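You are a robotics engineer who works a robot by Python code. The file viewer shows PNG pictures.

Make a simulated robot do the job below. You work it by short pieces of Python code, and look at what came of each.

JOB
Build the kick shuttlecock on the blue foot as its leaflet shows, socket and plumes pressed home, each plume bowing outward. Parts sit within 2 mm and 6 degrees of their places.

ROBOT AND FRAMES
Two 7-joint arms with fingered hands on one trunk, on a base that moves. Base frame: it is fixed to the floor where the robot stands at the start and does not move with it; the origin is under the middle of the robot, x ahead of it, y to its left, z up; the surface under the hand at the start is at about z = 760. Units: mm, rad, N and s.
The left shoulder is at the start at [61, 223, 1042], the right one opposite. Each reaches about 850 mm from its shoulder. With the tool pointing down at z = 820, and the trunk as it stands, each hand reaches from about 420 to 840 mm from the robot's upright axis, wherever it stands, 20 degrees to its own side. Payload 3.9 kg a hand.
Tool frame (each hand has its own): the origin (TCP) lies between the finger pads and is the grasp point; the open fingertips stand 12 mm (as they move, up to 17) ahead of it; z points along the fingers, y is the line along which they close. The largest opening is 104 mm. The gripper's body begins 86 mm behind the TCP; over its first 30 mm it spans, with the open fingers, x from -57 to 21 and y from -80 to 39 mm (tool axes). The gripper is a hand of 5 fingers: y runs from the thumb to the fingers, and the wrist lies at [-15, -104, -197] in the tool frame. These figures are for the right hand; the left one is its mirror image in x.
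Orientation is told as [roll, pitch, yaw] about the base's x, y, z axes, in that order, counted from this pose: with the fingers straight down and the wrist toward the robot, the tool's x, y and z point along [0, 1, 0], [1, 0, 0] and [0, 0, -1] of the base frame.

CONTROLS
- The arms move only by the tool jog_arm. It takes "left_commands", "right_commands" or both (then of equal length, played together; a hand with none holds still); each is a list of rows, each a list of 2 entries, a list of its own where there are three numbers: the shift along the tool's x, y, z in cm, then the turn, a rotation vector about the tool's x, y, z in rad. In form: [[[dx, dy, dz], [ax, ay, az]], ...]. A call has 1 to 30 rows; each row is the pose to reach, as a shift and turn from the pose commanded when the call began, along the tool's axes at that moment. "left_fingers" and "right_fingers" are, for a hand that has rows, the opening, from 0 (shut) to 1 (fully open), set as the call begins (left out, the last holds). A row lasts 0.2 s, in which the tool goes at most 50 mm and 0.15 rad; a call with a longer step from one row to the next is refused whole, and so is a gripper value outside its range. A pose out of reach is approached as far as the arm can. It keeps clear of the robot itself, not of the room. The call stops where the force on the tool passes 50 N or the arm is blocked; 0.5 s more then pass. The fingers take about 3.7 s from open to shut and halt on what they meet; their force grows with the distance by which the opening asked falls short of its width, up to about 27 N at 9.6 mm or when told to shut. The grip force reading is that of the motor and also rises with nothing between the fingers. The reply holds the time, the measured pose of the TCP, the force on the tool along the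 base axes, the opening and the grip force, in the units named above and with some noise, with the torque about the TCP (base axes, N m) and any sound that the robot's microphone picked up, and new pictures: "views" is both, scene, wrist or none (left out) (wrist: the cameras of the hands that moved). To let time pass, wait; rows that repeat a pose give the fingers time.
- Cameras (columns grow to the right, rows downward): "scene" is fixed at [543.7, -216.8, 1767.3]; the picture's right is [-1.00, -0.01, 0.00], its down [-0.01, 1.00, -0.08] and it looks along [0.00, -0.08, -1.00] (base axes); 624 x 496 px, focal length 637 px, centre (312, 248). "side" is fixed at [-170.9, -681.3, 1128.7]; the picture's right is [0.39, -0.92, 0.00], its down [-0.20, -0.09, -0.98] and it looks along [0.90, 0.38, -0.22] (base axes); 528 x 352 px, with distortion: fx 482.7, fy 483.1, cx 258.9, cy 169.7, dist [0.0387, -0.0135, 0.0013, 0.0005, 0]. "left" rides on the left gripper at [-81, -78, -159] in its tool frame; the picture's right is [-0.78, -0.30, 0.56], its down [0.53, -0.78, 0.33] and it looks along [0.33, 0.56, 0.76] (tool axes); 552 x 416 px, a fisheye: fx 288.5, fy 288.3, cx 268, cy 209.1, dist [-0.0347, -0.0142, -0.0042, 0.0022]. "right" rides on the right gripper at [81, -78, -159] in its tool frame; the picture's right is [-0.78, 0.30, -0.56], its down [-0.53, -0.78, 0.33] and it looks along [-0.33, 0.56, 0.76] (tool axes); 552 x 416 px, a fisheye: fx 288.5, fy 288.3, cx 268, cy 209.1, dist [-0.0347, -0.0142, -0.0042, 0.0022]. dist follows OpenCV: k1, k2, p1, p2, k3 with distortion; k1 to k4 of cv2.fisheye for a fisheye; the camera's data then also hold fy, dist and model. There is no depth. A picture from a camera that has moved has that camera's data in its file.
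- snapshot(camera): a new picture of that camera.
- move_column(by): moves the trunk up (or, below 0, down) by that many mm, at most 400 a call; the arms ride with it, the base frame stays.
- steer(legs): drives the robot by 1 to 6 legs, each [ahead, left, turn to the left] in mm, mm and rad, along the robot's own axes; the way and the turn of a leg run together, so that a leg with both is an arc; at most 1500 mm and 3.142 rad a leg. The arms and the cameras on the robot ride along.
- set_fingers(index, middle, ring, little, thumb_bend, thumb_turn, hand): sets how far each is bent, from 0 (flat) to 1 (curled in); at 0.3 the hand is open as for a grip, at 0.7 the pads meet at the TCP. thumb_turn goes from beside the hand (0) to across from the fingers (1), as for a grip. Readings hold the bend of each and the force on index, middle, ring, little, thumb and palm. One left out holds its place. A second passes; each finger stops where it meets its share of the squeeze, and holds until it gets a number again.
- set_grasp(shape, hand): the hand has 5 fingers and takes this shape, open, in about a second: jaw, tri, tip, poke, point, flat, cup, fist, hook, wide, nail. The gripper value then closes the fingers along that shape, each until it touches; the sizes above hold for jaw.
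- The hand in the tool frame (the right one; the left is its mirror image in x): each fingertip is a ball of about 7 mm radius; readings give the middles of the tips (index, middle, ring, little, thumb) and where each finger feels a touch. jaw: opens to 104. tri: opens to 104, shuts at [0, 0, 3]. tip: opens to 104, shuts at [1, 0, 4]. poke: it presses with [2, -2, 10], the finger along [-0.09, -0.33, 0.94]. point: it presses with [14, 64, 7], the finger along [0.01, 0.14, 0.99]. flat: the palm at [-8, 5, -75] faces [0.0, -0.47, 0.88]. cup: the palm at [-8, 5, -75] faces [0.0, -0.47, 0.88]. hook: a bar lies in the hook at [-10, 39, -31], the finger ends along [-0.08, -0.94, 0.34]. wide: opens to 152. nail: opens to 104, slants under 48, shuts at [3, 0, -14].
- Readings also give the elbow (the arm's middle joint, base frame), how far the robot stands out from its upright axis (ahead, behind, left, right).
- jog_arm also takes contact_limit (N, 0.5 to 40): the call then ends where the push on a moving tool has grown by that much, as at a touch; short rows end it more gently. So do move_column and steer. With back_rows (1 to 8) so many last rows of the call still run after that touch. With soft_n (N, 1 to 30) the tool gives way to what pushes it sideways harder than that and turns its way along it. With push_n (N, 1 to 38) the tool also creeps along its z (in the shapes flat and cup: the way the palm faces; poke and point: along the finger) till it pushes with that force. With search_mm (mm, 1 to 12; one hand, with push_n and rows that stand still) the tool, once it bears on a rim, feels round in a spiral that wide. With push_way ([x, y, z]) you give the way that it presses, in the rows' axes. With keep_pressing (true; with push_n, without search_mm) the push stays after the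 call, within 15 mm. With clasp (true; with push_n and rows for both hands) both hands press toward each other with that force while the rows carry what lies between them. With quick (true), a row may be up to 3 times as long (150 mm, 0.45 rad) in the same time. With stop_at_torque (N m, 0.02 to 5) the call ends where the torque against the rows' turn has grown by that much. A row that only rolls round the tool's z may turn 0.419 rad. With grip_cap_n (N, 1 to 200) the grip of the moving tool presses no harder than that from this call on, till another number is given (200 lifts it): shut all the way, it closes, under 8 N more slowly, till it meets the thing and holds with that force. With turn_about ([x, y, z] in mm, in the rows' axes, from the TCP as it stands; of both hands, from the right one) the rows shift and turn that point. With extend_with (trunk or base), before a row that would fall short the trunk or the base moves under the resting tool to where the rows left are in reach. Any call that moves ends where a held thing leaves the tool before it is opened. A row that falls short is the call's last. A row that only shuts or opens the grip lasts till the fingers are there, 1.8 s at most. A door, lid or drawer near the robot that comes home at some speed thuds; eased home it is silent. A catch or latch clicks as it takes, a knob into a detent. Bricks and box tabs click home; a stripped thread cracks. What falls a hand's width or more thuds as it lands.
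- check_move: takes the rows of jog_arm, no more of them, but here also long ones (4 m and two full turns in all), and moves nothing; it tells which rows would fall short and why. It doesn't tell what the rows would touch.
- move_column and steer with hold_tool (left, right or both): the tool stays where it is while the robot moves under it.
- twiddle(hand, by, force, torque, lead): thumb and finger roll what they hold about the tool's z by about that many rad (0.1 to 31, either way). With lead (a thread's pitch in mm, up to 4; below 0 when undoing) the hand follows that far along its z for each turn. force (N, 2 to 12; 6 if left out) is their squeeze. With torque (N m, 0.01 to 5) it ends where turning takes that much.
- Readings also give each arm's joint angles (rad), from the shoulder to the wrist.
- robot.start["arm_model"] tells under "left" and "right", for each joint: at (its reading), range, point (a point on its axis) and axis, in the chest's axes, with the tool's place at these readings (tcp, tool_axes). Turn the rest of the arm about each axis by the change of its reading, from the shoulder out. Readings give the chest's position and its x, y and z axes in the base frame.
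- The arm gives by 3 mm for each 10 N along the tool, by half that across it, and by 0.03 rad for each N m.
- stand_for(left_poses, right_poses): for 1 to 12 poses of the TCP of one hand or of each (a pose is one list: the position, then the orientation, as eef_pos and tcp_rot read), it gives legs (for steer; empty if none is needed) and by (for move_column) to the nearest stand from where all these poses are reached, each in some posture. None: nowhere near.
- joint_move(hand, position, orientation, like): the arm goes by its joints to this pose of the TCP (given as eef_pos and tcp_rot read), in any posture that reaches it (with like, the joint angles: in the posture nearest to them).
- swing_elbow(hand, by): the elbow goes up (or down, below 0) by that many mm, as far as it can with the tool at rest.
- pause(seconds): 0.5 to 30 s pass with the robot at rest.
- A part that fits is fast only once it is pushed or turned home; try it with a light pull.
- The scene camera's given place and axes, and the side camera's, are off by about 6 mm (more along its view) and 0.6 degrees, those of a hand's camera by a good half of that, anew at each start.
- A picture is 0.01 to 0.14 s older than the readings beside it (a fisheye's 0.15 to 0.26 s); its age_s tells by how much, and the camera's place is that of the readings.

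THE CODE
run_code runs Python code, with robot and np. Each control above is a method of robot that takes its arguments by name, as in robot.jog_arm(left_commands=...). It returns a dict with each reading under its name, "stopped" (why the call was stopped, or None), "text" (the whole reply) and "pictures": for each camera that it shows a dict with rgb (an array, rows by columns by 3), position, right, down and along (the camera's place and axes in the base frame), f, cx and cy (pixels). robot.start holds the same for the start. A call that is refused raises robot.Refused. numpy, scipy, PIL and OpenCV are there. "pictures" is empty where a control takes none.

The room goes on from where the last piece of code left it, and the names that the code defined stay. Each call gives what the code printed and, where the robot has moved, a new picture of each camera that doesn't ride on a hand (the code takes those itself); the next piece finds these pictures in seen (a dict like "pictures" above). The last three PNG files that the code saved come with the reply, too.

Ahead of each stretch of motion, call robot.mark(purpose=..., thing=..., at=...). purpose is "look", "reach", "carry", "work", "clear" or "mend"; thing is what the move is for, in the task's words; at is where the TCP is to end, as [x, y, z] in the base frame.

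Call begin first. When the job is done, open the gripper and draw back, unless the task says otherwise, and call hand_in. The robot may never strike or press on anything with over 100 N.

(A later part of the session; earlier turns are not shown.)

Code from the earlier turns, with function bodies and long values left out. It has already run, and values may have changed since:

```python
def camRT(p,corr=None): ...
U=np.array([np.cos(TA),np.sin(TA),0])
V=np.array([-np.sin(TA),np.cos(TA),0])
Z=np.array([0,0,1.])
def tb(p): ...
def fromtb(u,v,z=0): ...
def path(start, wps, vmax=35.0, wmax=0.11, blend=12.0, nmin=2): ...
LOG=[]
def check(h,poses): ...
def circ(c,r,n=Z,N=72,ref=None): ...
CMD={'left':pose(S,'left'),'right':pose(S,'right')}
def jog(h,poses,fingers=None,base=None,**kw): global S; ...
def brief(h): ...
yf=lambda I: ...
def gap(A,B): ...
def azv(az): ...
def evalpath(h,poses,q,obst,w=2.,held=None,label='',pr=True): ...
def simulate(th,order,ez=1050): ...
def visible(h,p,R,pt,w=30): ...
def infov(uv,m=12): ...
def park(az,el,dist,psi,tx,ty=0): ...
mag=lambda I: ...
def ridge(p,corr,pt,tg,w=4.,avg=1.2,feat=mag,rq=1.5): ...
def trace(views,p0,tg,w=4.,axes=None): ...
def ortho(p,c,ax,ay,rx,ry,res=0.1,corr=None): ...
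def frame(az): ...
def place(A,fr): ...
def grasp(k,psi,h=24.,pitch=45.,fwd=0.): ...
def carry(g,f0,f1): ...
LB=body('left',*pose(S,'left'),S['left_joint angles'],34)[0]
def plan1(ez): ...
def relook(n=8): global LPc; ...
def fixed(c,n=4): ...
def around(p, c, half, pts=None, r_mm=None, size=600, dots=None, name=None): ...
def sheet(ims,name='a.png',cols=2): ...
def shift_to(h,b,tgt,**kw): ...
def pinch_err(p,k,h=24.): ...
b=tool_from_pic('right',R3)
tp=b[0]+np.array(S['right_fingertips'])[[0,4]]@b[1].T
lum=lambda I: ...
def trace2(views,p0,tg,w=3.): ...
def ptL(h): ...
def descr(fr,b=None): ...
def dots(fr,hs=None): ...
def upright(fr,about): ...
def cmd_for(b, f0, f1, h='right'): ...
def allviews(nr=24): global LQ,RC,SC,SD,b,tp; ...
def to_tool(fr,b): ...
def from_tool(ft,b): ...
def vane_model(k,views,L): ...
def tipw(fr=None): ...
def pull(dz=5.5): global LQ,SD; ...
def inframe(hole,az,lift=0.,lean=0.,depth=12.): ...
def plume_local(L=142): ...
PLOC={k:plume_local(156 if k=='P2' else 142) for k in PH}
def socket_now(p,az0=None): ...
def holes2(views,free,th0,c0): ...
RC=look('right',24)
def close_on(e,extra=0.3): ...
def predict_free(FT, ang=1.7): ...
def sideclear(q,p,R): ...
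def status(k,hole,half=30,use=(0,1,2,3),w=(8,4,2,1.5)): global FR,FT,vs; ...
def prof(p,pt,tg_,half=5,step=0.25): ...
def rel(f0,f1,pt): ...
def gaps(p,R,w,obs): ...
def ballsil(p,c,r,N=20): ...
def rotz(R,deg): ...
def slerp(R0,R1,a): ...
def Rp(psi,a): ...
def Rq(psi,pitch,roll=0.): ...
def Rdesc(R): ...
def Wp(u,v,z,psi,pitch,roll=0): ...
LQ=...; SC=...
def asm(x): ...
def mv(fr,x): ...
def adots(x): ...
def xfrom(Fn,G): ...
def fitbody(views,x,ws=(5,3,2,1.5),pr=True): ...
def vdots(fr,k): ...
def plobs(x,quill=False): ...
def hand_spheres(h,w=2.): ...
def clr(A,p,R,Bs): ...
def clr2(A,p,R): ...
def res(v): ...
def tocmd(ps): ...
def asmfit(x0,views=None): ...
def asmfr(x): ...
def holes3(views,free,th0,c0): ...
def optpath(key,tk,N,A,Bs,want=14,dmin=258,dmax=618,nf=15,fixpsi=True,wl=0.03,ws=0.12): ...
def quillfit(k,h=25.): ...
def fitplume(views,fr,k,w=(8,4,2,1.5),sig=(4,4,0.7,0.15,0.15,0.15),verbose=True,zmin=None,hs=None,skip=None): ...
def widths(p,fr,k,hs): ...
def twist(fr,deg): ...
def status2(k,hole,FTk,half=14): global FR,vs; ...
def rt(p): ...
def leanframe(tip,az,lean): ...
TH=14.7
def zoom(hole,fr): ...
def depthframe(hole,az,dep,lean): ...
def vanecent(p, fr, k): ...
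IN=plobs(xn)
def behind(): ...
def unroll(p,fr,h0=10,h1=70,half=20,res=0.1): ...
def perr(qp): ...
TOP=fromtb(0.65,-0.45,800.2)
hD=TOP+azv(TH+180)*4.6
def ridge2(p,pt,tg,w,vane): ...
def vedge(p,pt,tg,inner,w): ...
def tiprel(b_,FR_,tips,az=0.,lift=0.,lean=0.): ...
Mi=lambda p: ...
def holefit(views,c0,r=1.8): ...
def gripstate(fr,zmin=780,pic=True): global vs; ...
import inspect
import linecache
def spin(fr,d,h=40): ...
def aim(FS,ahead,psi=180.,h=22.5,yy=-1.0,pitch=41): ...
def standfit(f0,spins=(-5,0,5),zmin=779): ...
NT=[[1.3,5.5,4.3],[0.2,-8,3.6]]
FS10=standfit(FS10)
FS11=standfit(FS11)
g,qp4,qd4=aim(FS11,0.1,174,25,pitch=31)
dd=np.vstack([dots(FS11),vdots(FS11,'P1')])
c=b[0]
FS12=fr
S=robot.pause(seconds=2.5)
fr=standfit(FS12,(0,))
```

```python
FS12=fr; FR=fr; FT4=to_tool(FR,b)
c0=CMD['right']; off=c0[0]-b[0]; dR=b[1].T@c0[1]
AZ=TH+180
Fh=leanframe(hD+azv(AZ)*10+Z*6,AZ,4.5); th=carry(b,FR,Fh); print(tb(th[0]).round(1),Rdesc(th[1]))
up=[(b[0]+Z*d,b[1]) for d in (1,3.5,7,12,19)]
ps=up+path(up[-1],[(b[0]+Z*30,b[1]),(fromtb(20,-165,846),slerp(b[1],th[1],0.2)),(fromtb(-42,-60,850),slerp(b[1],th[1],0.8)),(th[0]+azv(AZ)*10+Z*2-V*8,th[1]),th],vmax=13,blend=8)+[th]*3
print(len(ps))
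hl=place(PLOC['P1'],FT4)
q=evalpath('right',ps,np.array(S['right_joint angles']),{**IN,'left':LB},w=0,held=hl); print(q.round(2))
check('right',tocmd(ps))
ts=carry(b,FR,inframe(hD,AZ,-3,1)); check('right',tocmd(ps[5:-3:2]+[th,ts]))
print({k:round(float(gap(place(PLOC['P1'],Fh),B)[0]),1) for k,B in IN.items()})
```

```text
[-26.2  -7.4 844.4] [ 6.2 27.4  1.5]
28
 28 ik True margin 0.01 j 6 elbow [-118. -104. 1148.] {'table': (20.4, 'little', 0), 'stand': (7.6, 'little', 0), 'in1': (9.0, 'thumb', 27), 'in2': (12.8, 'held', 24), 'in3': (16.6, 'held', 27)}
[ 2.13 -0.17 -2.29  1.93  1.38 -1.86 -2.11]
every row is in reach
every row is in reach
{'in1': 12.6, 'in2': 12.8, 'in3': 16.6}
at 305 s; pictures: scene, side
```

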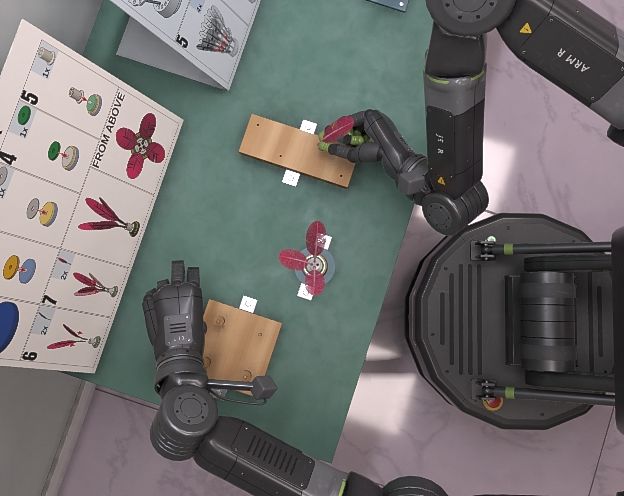

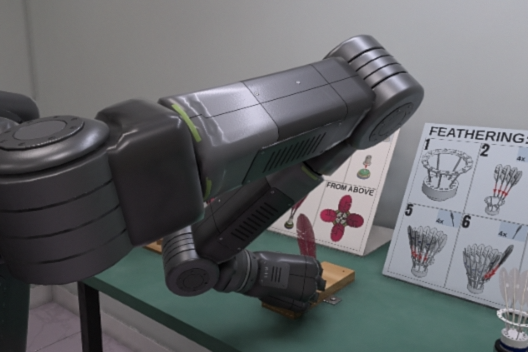

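```python
robot.mark(purpose='carry',thing='fourth plume',at=[float(x) for x in carry(b,FR,inframe(hD,AZ,2.5,1))[0]])
jog('right',tocmd(ps)); brief('right'); print(S.get('right_touch'))
ob=dict(IN)
Fb=status2('P1',hD,FT4,half=22)
```

```text
t 311.0 stop: None | pos [502.0, -281.5, 843.6] rot [1.099, 0.017, -1.764] err [ 0.1 -2.2 -2.1] [-5.  1.  1.] F [-0.8, -0.2, -0.3] w 0.0 g 3.2 ff [3.2, 0.0, 0.0, 0.0, 2.9, 0.1] elbow [399.8, -370.1, 1119.4]
   q [2.028, -0.093, -2.199, 1.937, 1.281, -2.012, -2.138] tips [[1.3, 7.0, 3.7], [-8.3, -3.5, -54.8], [-0.6, -6.1, 2.2]] {'left_mean force': [0.08, 0.17, 0.0], 'right_mean force': [0.09, -0.03, 0.1], 'right_touch': [[2.0, 2.1, 5.1], None, None, None, [2.1, -0.9, 5.0]]}
[[2.0, 2.1, 5.1], None, None, None, [2.1, -0.9, 5.0]]
pnp 130 med 0.09 [-0.275 -0.179 -1.693] [-8.288  5.151  0.484]
tool by picture [ 500.931 -278.955  845.035] [ 1.091  0.024 -1.763]
pnp 220 med 0.08 [-0.317 -0.172  1.616] [ 0.435  4.081 -0.876]
carried: pin tip [-14.39  -4.01 806.78] lean u,v deg [-4.3 -1.1] bow az -165.1 | in tool: grip [ 1.3  -0.87  7.36] tip [-28.    -0.81  29.15]
fit [('right', 0, 9, 12), ('left', 8, 0, 0), ('scene', 8, 12, 21)] med 0.09 sd [0.25 0.12 0.92 0.24 0.16 0.62]
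pin tip [-15.01  -6.7  809.31] lean u,v deg [-3.9  0.5] bow az -165.6 | in tool: grip [3.39 0.68 5.66] tip [-26.12   1.74  27.14]
hole [ -3.8   -1.62 800.2 ]
{'in1': (10.8, 'thumb'), 'in2': (13.3, 'index'), 'in3': (27.4, 'thumb')}
at 311 s; pictures: scene, side, a.png
```

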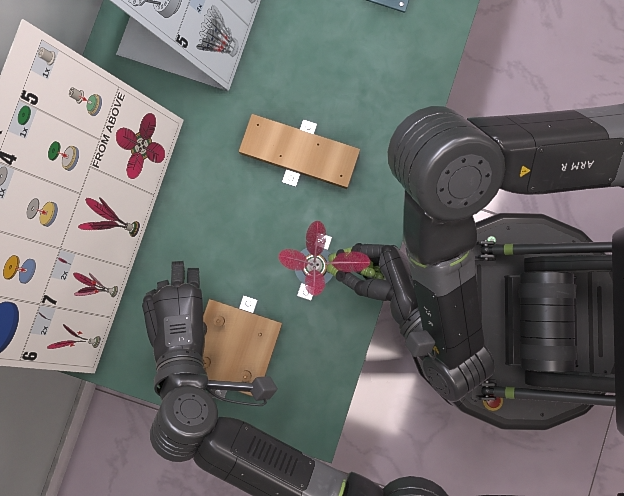

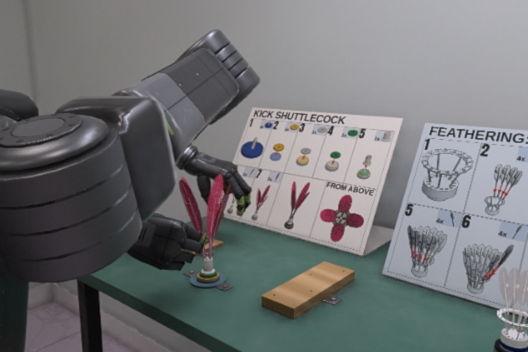

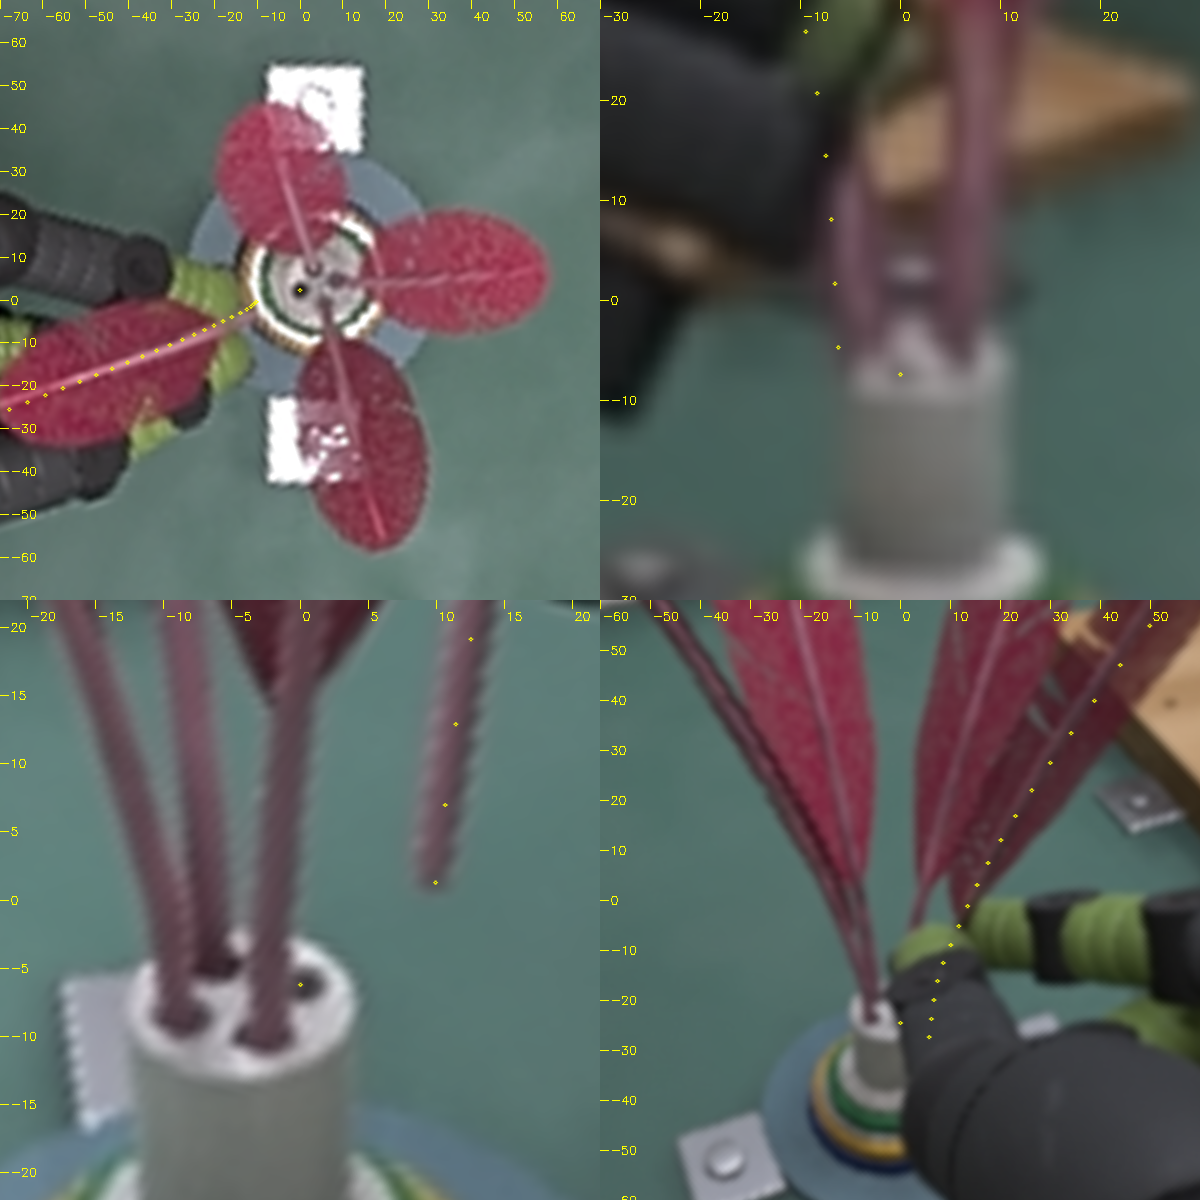

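```python
Fb=fitplume([RC,LQ,SC],FR,'P1',w=(3,2,1.5),zmin=802,sig=(1,1,0.05,.05,.05,.05)); descr(Fb,b)
for ln in (3,4.5,6):
    Ft=leanframe(hD+Z*1.0,AZ,ln); t=carry(b,FR,Ft); print(ln,gaps(*t,-1,IN),{k:round(float(gap(place(PLOC['P1'],Ft),B)[0]),1) for k,B in IN.items()})
tipp=tipw(FR)
dd=FR[0]+ptL(np.arange(-12,20,4))@FR[1].T
sheet([around(SC,tipp,14),around(SC,tipp,14,dots=np.vstack([dd,hD])),around(LQ,tipp,14,dots=np.vstack([dd,hD])),around(LQ,hD,6,dots=np.vstack([hD]))],'b.png')
```

```text
fit [('right', 0, 8, 11), ('left', 8, 1, 0), ('scene', 5, 12, 22)] med 0.13 sd [0.17 0.22 0.05 0.33 0.12 0.68]
pin tip [-14.7   -6.47 806.69] lean u,v deg [-3.5  0.6] bow az -165.1 | in tool: grip [1.35 0.56 7.35] tip [-28.3    1.61  28.65]
3 {'in1:thumb': 0.7, 'in2:index': 4.9} {'in1': 4.1, 'in2': 4.1, 'in3': 6.4}
4.5 {'in1:thumb': 1.6, 'in2:index': 5.7} {'in1': 4.1, 'in2': 4.1, 'in3': 6.4}
6 {'in1:thumb': 2.6, 'in2:index': 6.5} {'in1': 4.1, 'in2': 4.1, 'in3': 6.4}
at 311 s; pictures: b.png
```

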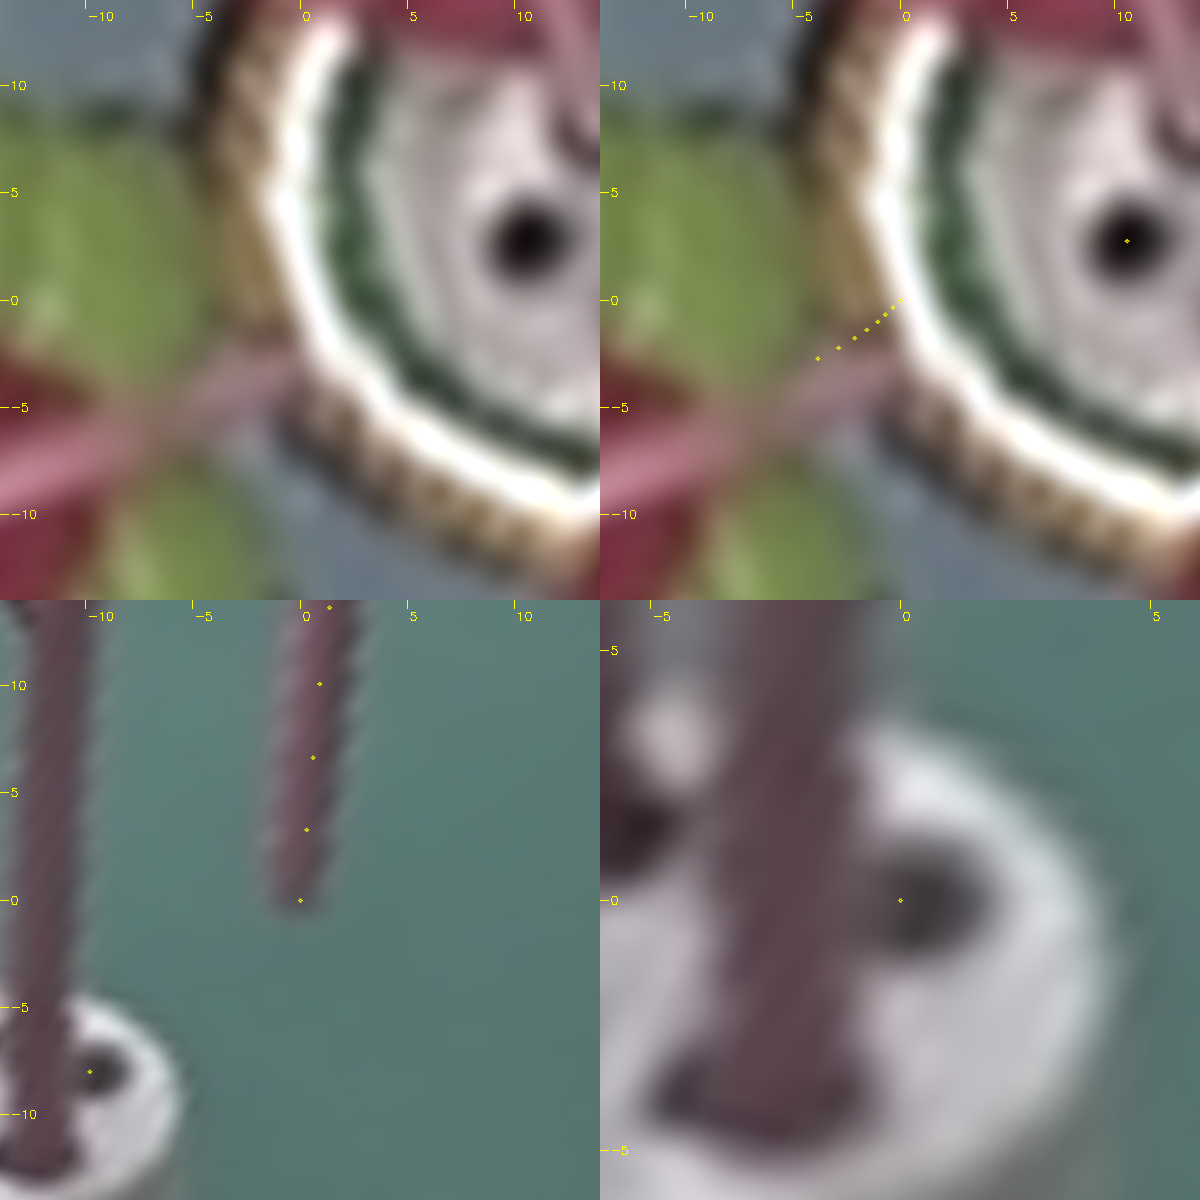

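```python
cam=camRT(LQ,LQ['corr'])[1]; d=tipw(FR)-cam; tv=tipw(Fb); s_=((tv-cam)@V)/(d@V); pt=cam+d*s_; print(tb(cam),tb(pt),tb(tv))
FR=(Fb[0]+Z*(pt[2]-tv[2]),Fb[1]); FT4=to_tool(FR,b); descr(FR,b)
Ft=leanframe(hD+Z*1.6,AZ,4.5); t=carry(b,FR,Ft); print(gaps(*t,-1,IN),Rdesc(t[1]))
c0=CMD['right']; off=c0[0]-b[0]; dR=b[1].T@c0[1]
ps=path(b,[t],vmax=4,wmax=0.05)+[t]*3
if check('right',tocmd(ps)):
    jog('right',tocmd(ps),contact_limit=2); brief('right')
Fb=status2('P1',hD,FT4,half=14); zoom(hD,FR)
```

```text
[ 22.909 168.091 941.811] [-14.923  -6.47  804.844] [-14.701  -6.47  806.687]
pin tip [-14.7   -6.47 804.84] lean u,v deg [-3.5  0.6] bow az -165.1 | in tool: grip [-0.29  0.6   8.2 ] tip [-29.93   1.65  29.5 ]
{'in1:thumb': 0.3, 'in2:index': 6.2} [ 6.4 26.5  3. ]
every row is in reach
t 312.8 stop: None | pos [513.5, -278.1, 842.0] rot [1.115, 0.046, -1.762] err [ 0.7  0.8 -0.5] [-4.  2.  4.] F [-0.2, -0.2, 0.3] w 0.0 g 3.4 ff [3.3, 0.1, 0.0, 0.0, 2.9, 0.0] elbow [400.4, -376.9, 1112.3]
   q [2.012, -0.075, -2.196, 1.913, 1.234, -2.009, -2.147] tips [[0.6, 6.0, 3.8], [-8.3, -3.5, -54.8], [-0.6, -6.1, 2.2]] {'left_mean force': [-0.28, 0.06, 0.13], 'right_mean force': [0.12, -0.42, 0.29], 'right_touch': [[2.1, 2.2, 5.4], None, None, None, [2.7, -1.2, 5.4]]}
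pnp 126 med 0.09 [ 0.327  1.274 -0.086] [-4.889  1.759  2.411]
tool by picture [ 512.517 -279.161  840.983] [ 1.111  0.051 -1.762]
pnp 216 med 0.07 [-0.433 -0.248  1.579] [ 0.191  3.869 -0.715]
carried: pin tip [ -2.93  -2.06 801.04] lean u,v deg [-4.5 -1. ] bow az -165.2 | in tool: grip [-0.29  0.6   8.2 ] tip [-29.93   1.65  29.5 ]
fit [('right', 0, 10, 13), ('left', 7, 0, 0), ('scene', 2, 11, 22)] med 0.13 sd [0.18 0.19 0.5  0.27 0.11 0.51]
pin tip [ -1.86  -1.61 801.22] lean u,v deg [-5.2 -0.1] bow az -162.5 | in tool: grip [ 0.1  -0.24  8.8 ] tip [-29.28   1.31  30.42]
hole [ -3.8   -1.62 800.2 ]
{'in1': (1.6, 'thumb'), 'in2': (4.4, 'index'), 'in3': (15.7, 'index')}
at 313 s; pictures: scene, side, a.png, b.png
```

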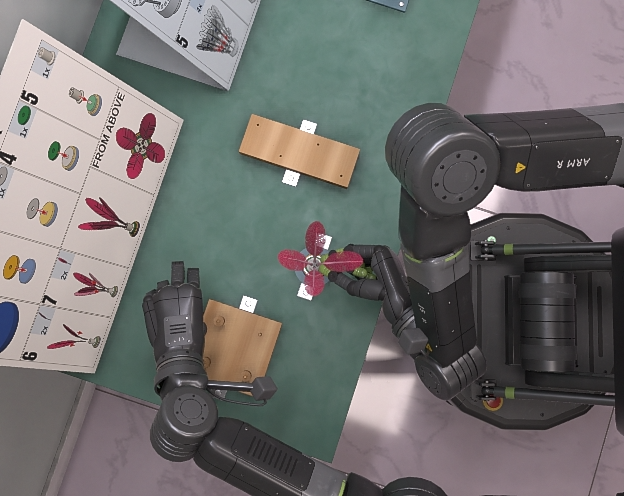

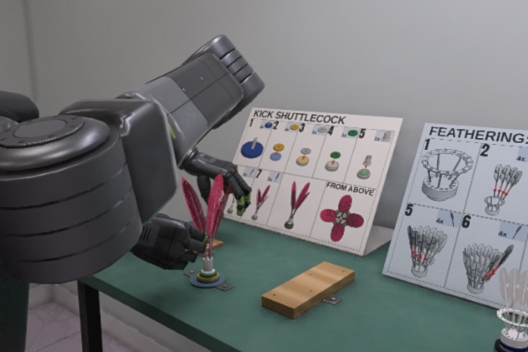

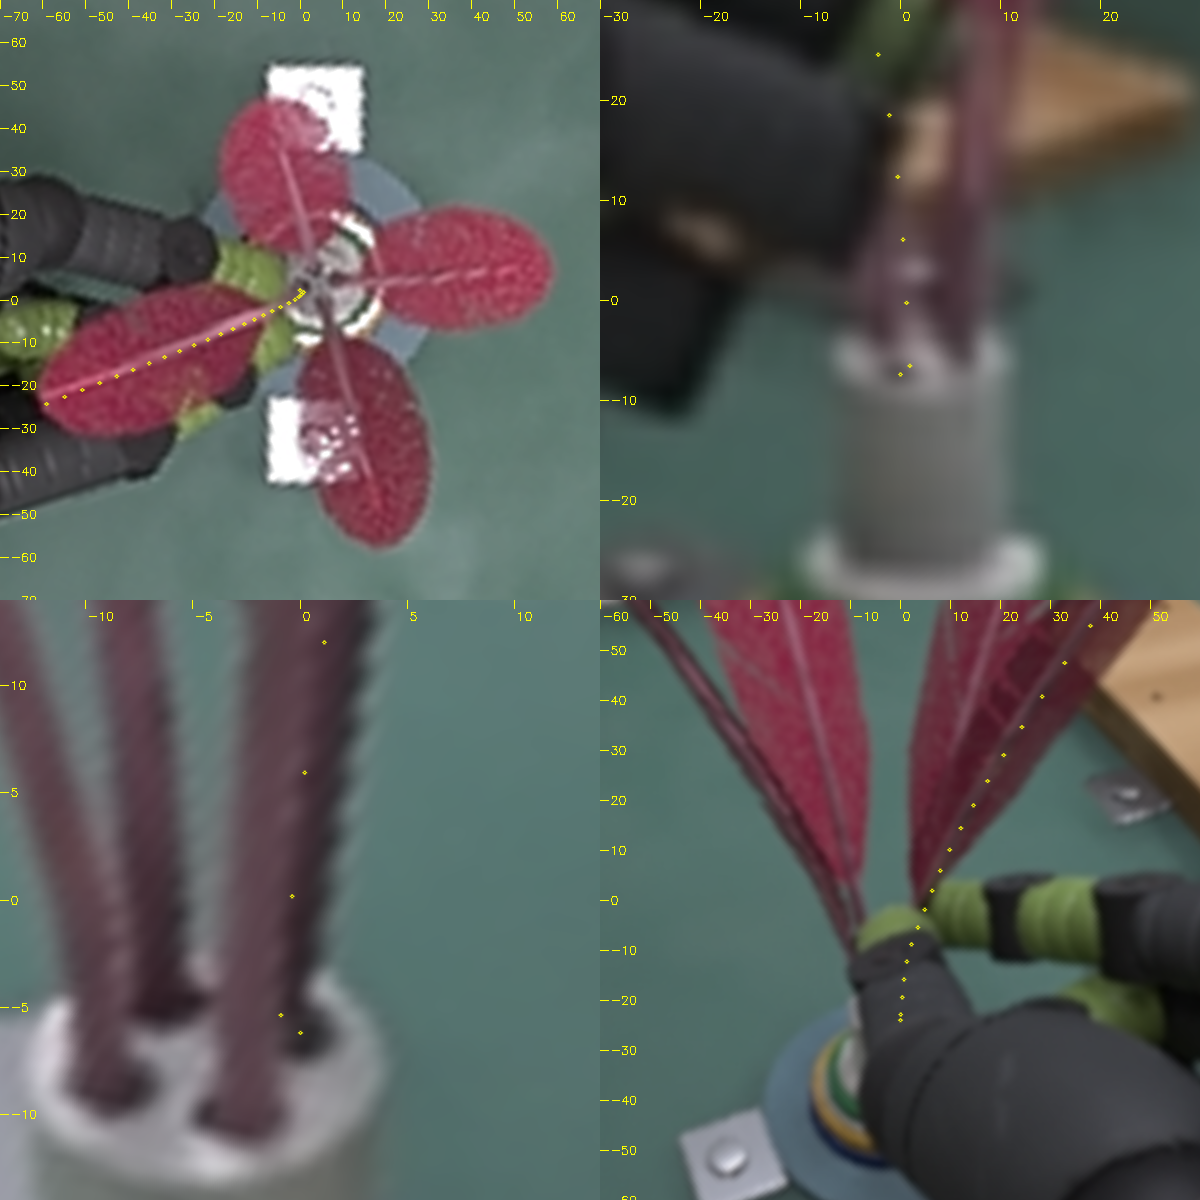

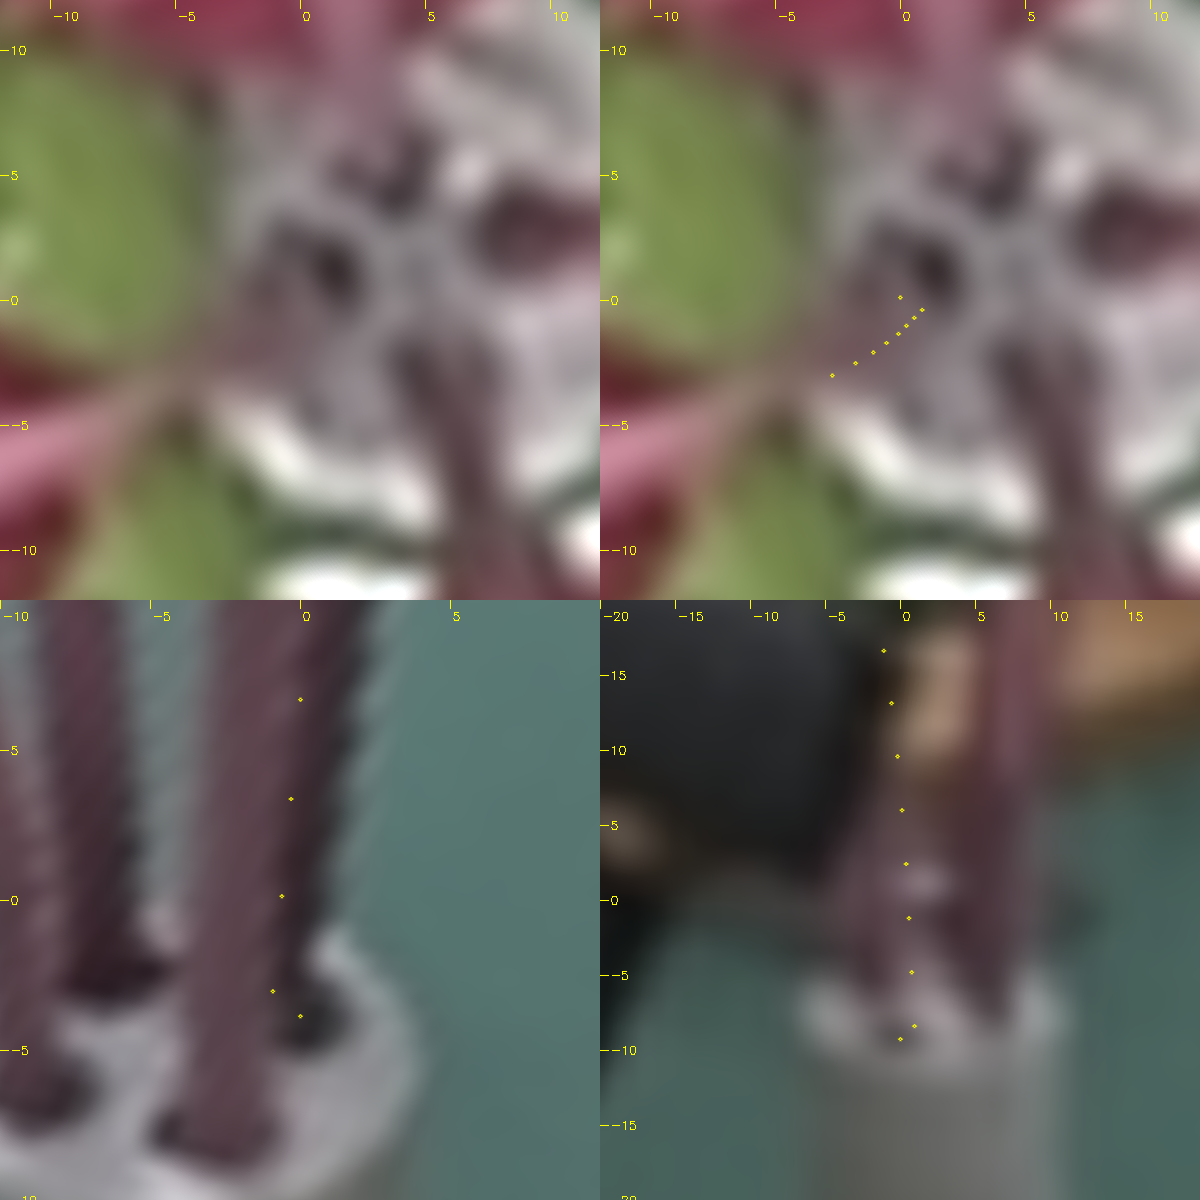

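```python
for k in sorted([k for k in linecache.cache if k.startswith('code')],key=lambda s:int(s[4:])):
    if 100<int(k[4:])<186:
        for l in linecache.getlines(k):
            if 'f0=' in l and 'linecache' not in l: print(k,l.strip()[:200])
def enh(im,g=0.6): return (255*(im/255.)**g).astype(np.uint8)
LQ=relook(24); SC=fixed('scene',16); SD=fixed('side',16)
ring=np.vstack([circ(TOP,8,N=24)[0],circ(hD,1.8,N=12)[0]])
sheet([enh(around(LQ,hD+Z*2,7)),enh(around(LQ,TOP,11,dots=ring)),enh(around(SC,TOP,11,dots=ring),0.8),enh(around(SD,TOP+Z*3,12,dots=ring),0.8)],'b.png')
sheet([around(LQ,TOP+Z*35,25),around(LQ,TOP-Z*25,35),around(RC,TOP+Z*40,25),around(SC,TOP+Z*40,25,dots=tp)],'a.png')
```

```text
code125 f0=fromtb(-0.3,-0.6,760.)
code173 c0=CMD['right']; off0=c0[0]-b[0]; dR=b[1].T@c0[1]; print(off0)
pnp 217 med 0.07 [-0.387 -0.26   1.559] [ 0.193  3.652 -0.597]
at 313 s; pictures: b.png, a.png
```

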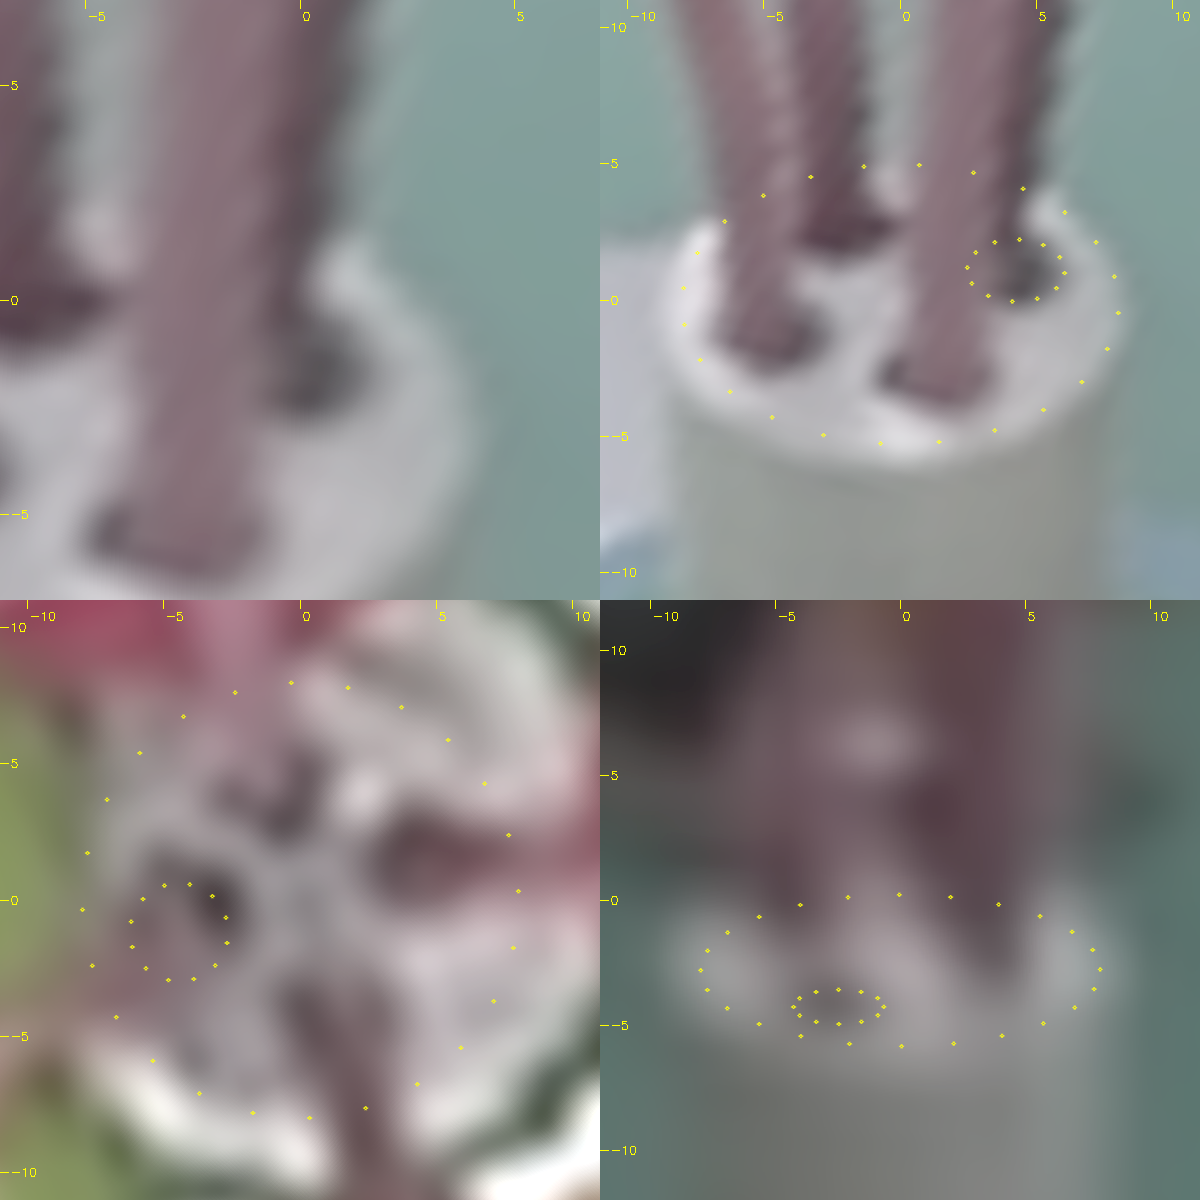

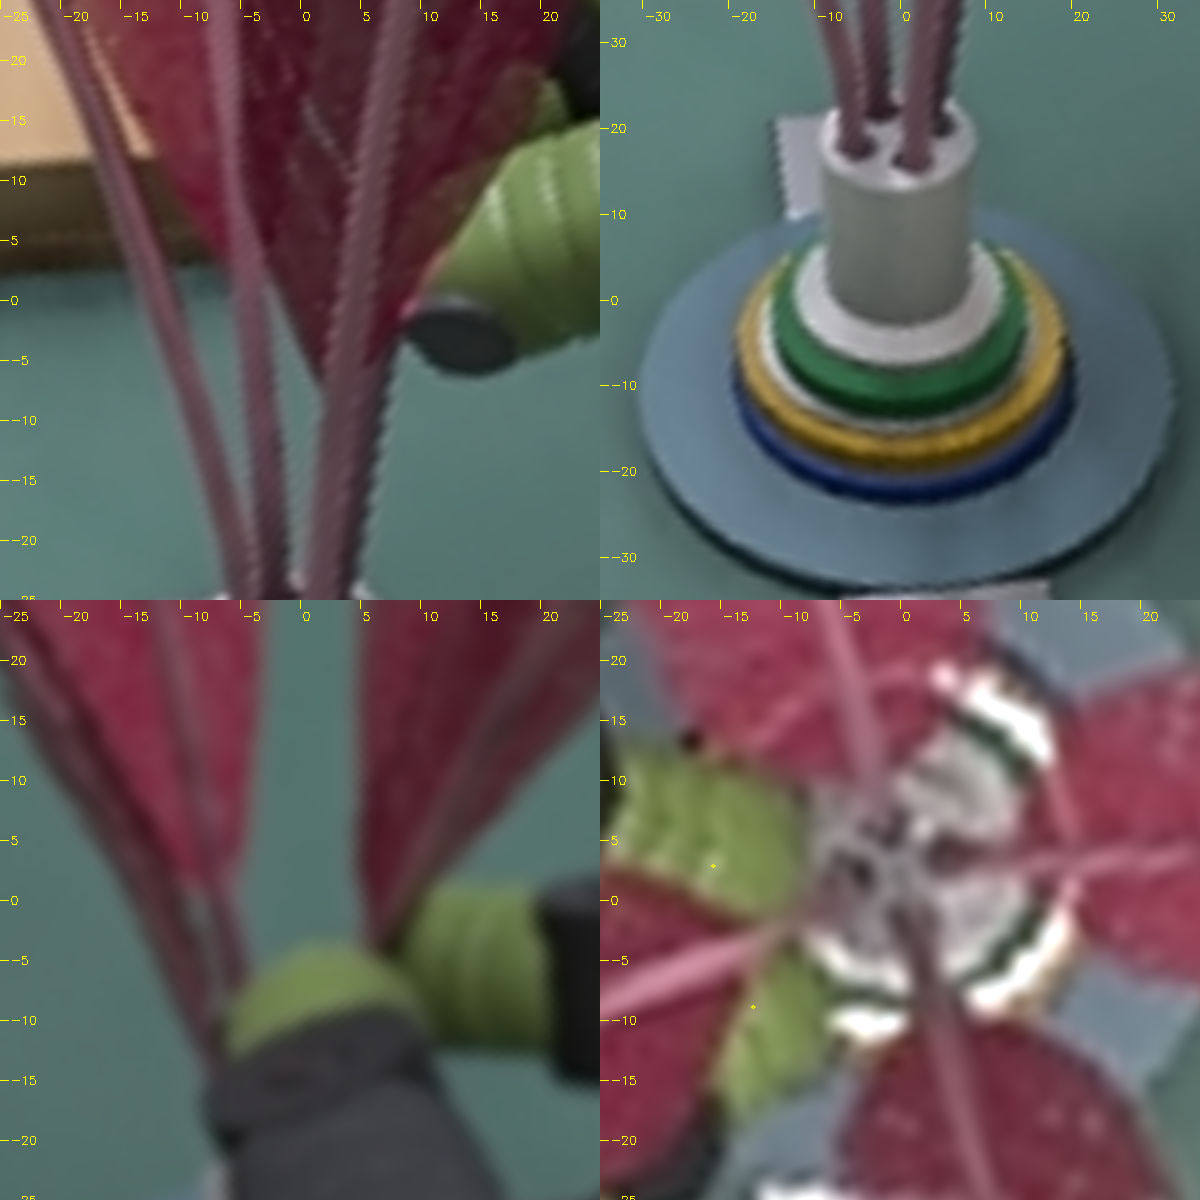

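```python
f0=fromtb(-0.3,-0.6,760.)
c0=CMD['right']; d=-U*0.6+V*0.0
jog('right',[(c0[0]+d*a-Z*z_,c0[1]) for a,z_ in ((0.7,0.3),(1,1.0),(1,1.8),(1,2.5),(1,2.5),(1,2.5),(1,2.5))],contact_limit=1.5); brief('right'); print(S.get('right_touch'))
Fb=status2('P1',hD,FT4,half=14); zoom(hD,FR)
```

```text
t 314.4 stop: None | pos [512.4, -278.1, 840.7] rot [1.115, 0.046, -1.762] err [0.2 0.6 0.7] [-4.  2.  4.] F [0.3, 0.1, 0.0] w 0.0 g 3.2 ff [3.2, 0.0, 0.0, 0.1, 2.8, 0.0] elbow [401.4, -375.7, 1111.3]
   q [2.007, -0.077, -2.199, 1.913, 1.232, -2.009, -2.142] tips [[0.6, 6.0, 3.8], [-8.3, -3.5, -54.8], [-0.6, -6.1, 2.2]] {'left_mean force': [-0.09, 0.34, 0.42], 'right_mean force': [0.11, -0.09, -0.15], 'right_touch': [[2.1, 2.1, 5.1], None, None, None, [2.5, -0.2, 5.1]]}
[[2.1, 2.1, 5.1], None, None, None, [2.5, -0.2, 5.1]]
pnp 127 med 0.11 [1.024 0.797 0.07 ] [-5.317  3.555  0.958]
tool by picture [ 511.645 -279.444  838.741] [ 1.111  0.051 -1.762]
pnp 218 med 0.09 [-0.39  -0.324  1.613] [ 0.436  3.963 -0.714]
carried: pin tip [ -3.67  -2.6  798.79] lean u,v deg [-4.5 -1. ] bow az -165.2 | in tool: grip [-0.29  0.6   8.2 ] tip [-29.93   1.65  29.5 ]
fit [('right', 0, 10, 13), ('left', 8, 1, 0), ('scene', 4, 11, 22)] med 0.12 sd [0.18 0.17 0.49 0.27 0.1  0.55]
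pin tip [ -2.5   -1.83 798.97] lean u,v deg [-5.2 -0.3] bow az -163.0 | in tool: grip [ 0.15 -0.41  8.94] tip [-29.24   1.01  30.55]
hole [ -3.8   -1.62 800.2 ]
{'in1': (3.1, 'thumb'), 'in2': (5.3, 'index'), 'in3': (16.0, 'thumb')}
at 314 s; pictures: scene, side, a.png, b.png
```

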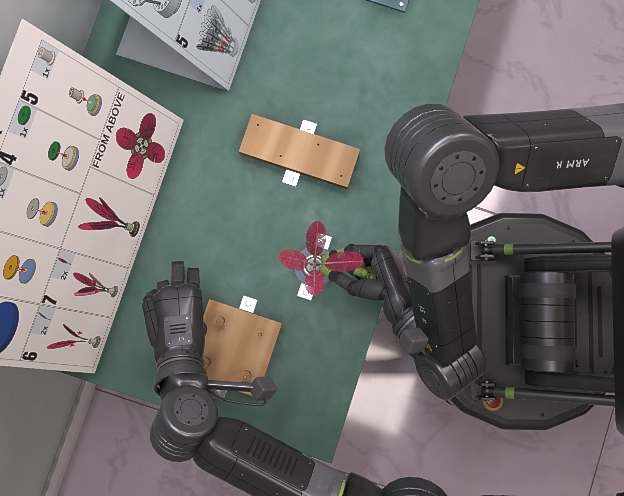

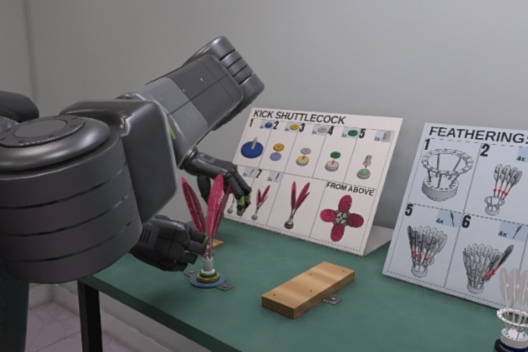

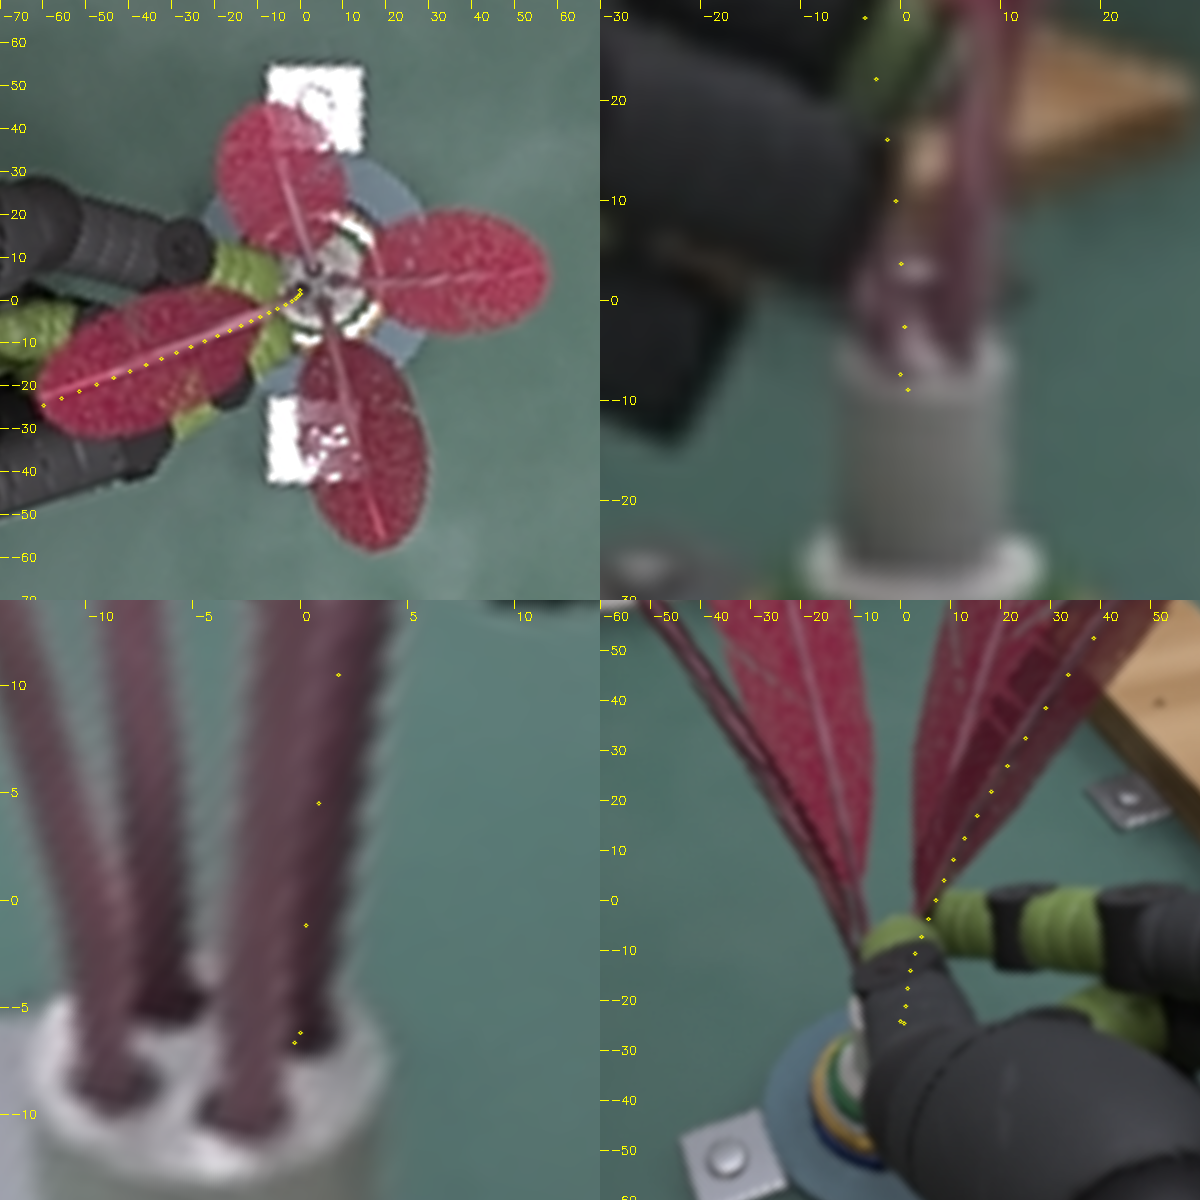

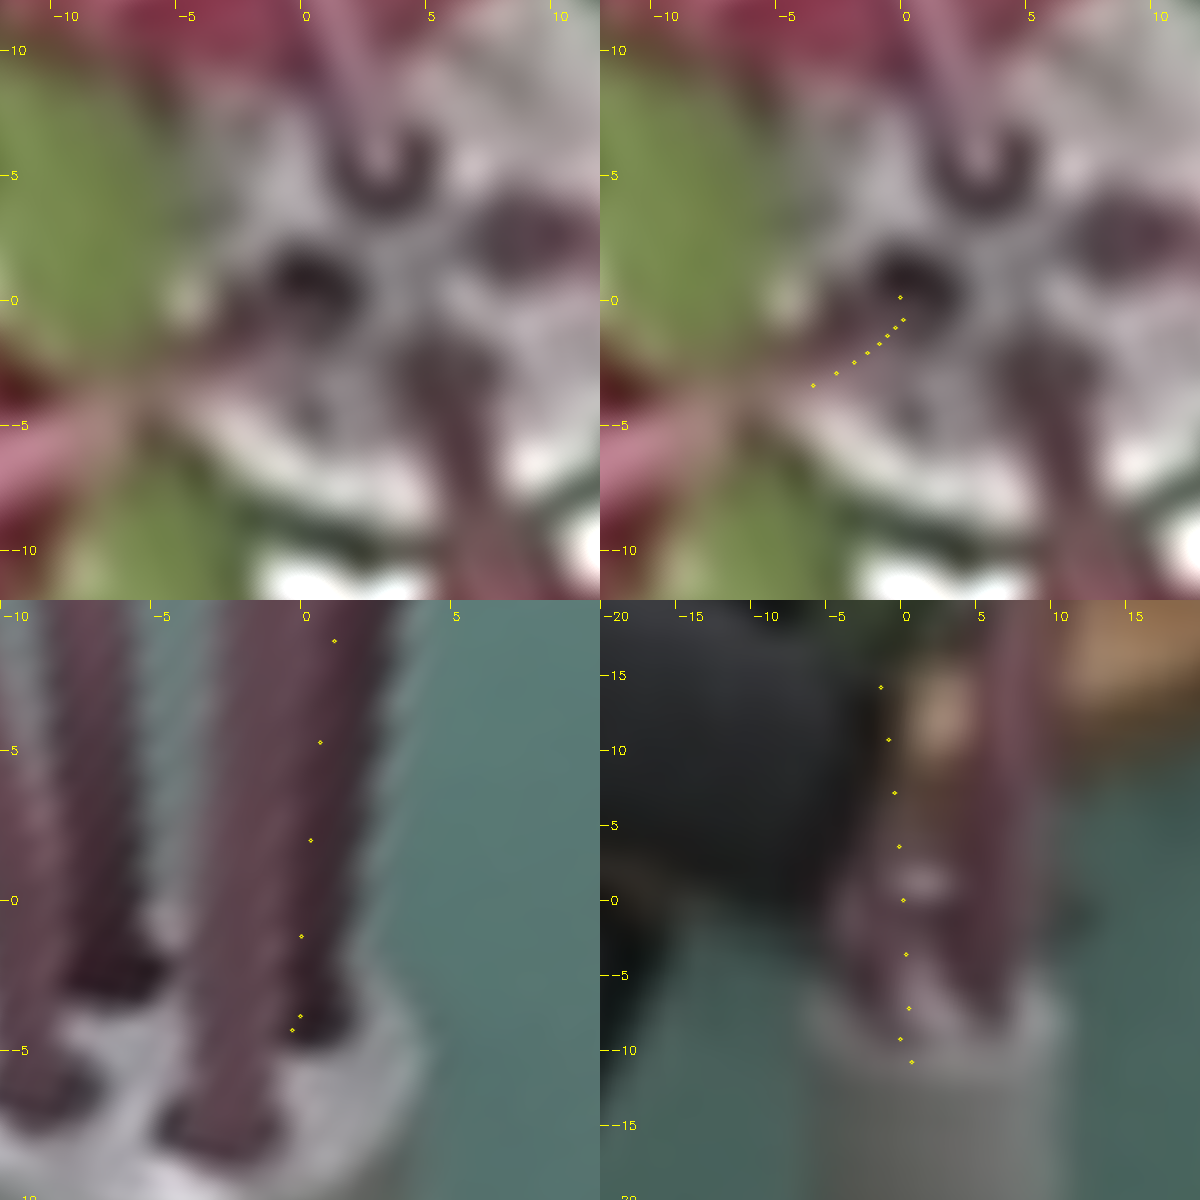

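```python
def fitpiv(views,fr,k,piv,w=(6,4,2,1.5),sig=(.25,.25,.5,.1,.1,.2),zmin=803):
    # like fitplume, but the position prior acts at the plume's height piv
    src=inspect.getsource(fitplume).replace('def fitplume','def _fp').replace('g=ptL(24)[0]','g=ptL(%f)[0]'%piv); ns={}; exec(src,globals(),ns)
    return ns['_fp'](views,fr,k,w=w,sig=sig,zmin=zmin,hs=np.arange(35,126,5))
F0_=(FR[0]+hD-Z*0.3+U*0.1-tipw(FR),FR[1])
for views in ([SC],[SC,RC]):
    Fp=fitpiv(views,F0_,'P1',-12); descr(Fp,b)
dd=np.vstack([dots(Fp),vdots(Fp,'P1')])
sheet([around(SC,hD+Z*50-U*25,45,dots=dd),around(RC,hD+Z*80-U*20,60,dots=dd),around(SD,hD+Z*80,90,dots=dd),around(LQ,hD+Z*50,60,dots=dd)],'a.png')
```

```text
fit [('scene', 0, 17, 22)] med 0.1 sd [0.25 0.27 0.5  0.69 0.47 1.89]
pin tip [ -3.67  -1.69 799.94] lean u,v deg [-5.3 -1.1] bow az -164.7 | in tool: grip [ 0.45 -0.37  7.4 ] tip [-28.89   0.69  29.11]
fit [('scene', 0, 16, 22), ('right', 0, 13, 13)] med 0.1 sd [0.23 0.22 0.83 0.22 0.15 0.53]
pin tip [ -3.63  -1.68 800.53] lean u,v deg [-4.8 -0.7] bow az -163.9 | in tool: grip [ 1.17 -0.58  7.42] tip [-28.35   0.66  28.88]
at 314 s; pictures: a.png
```

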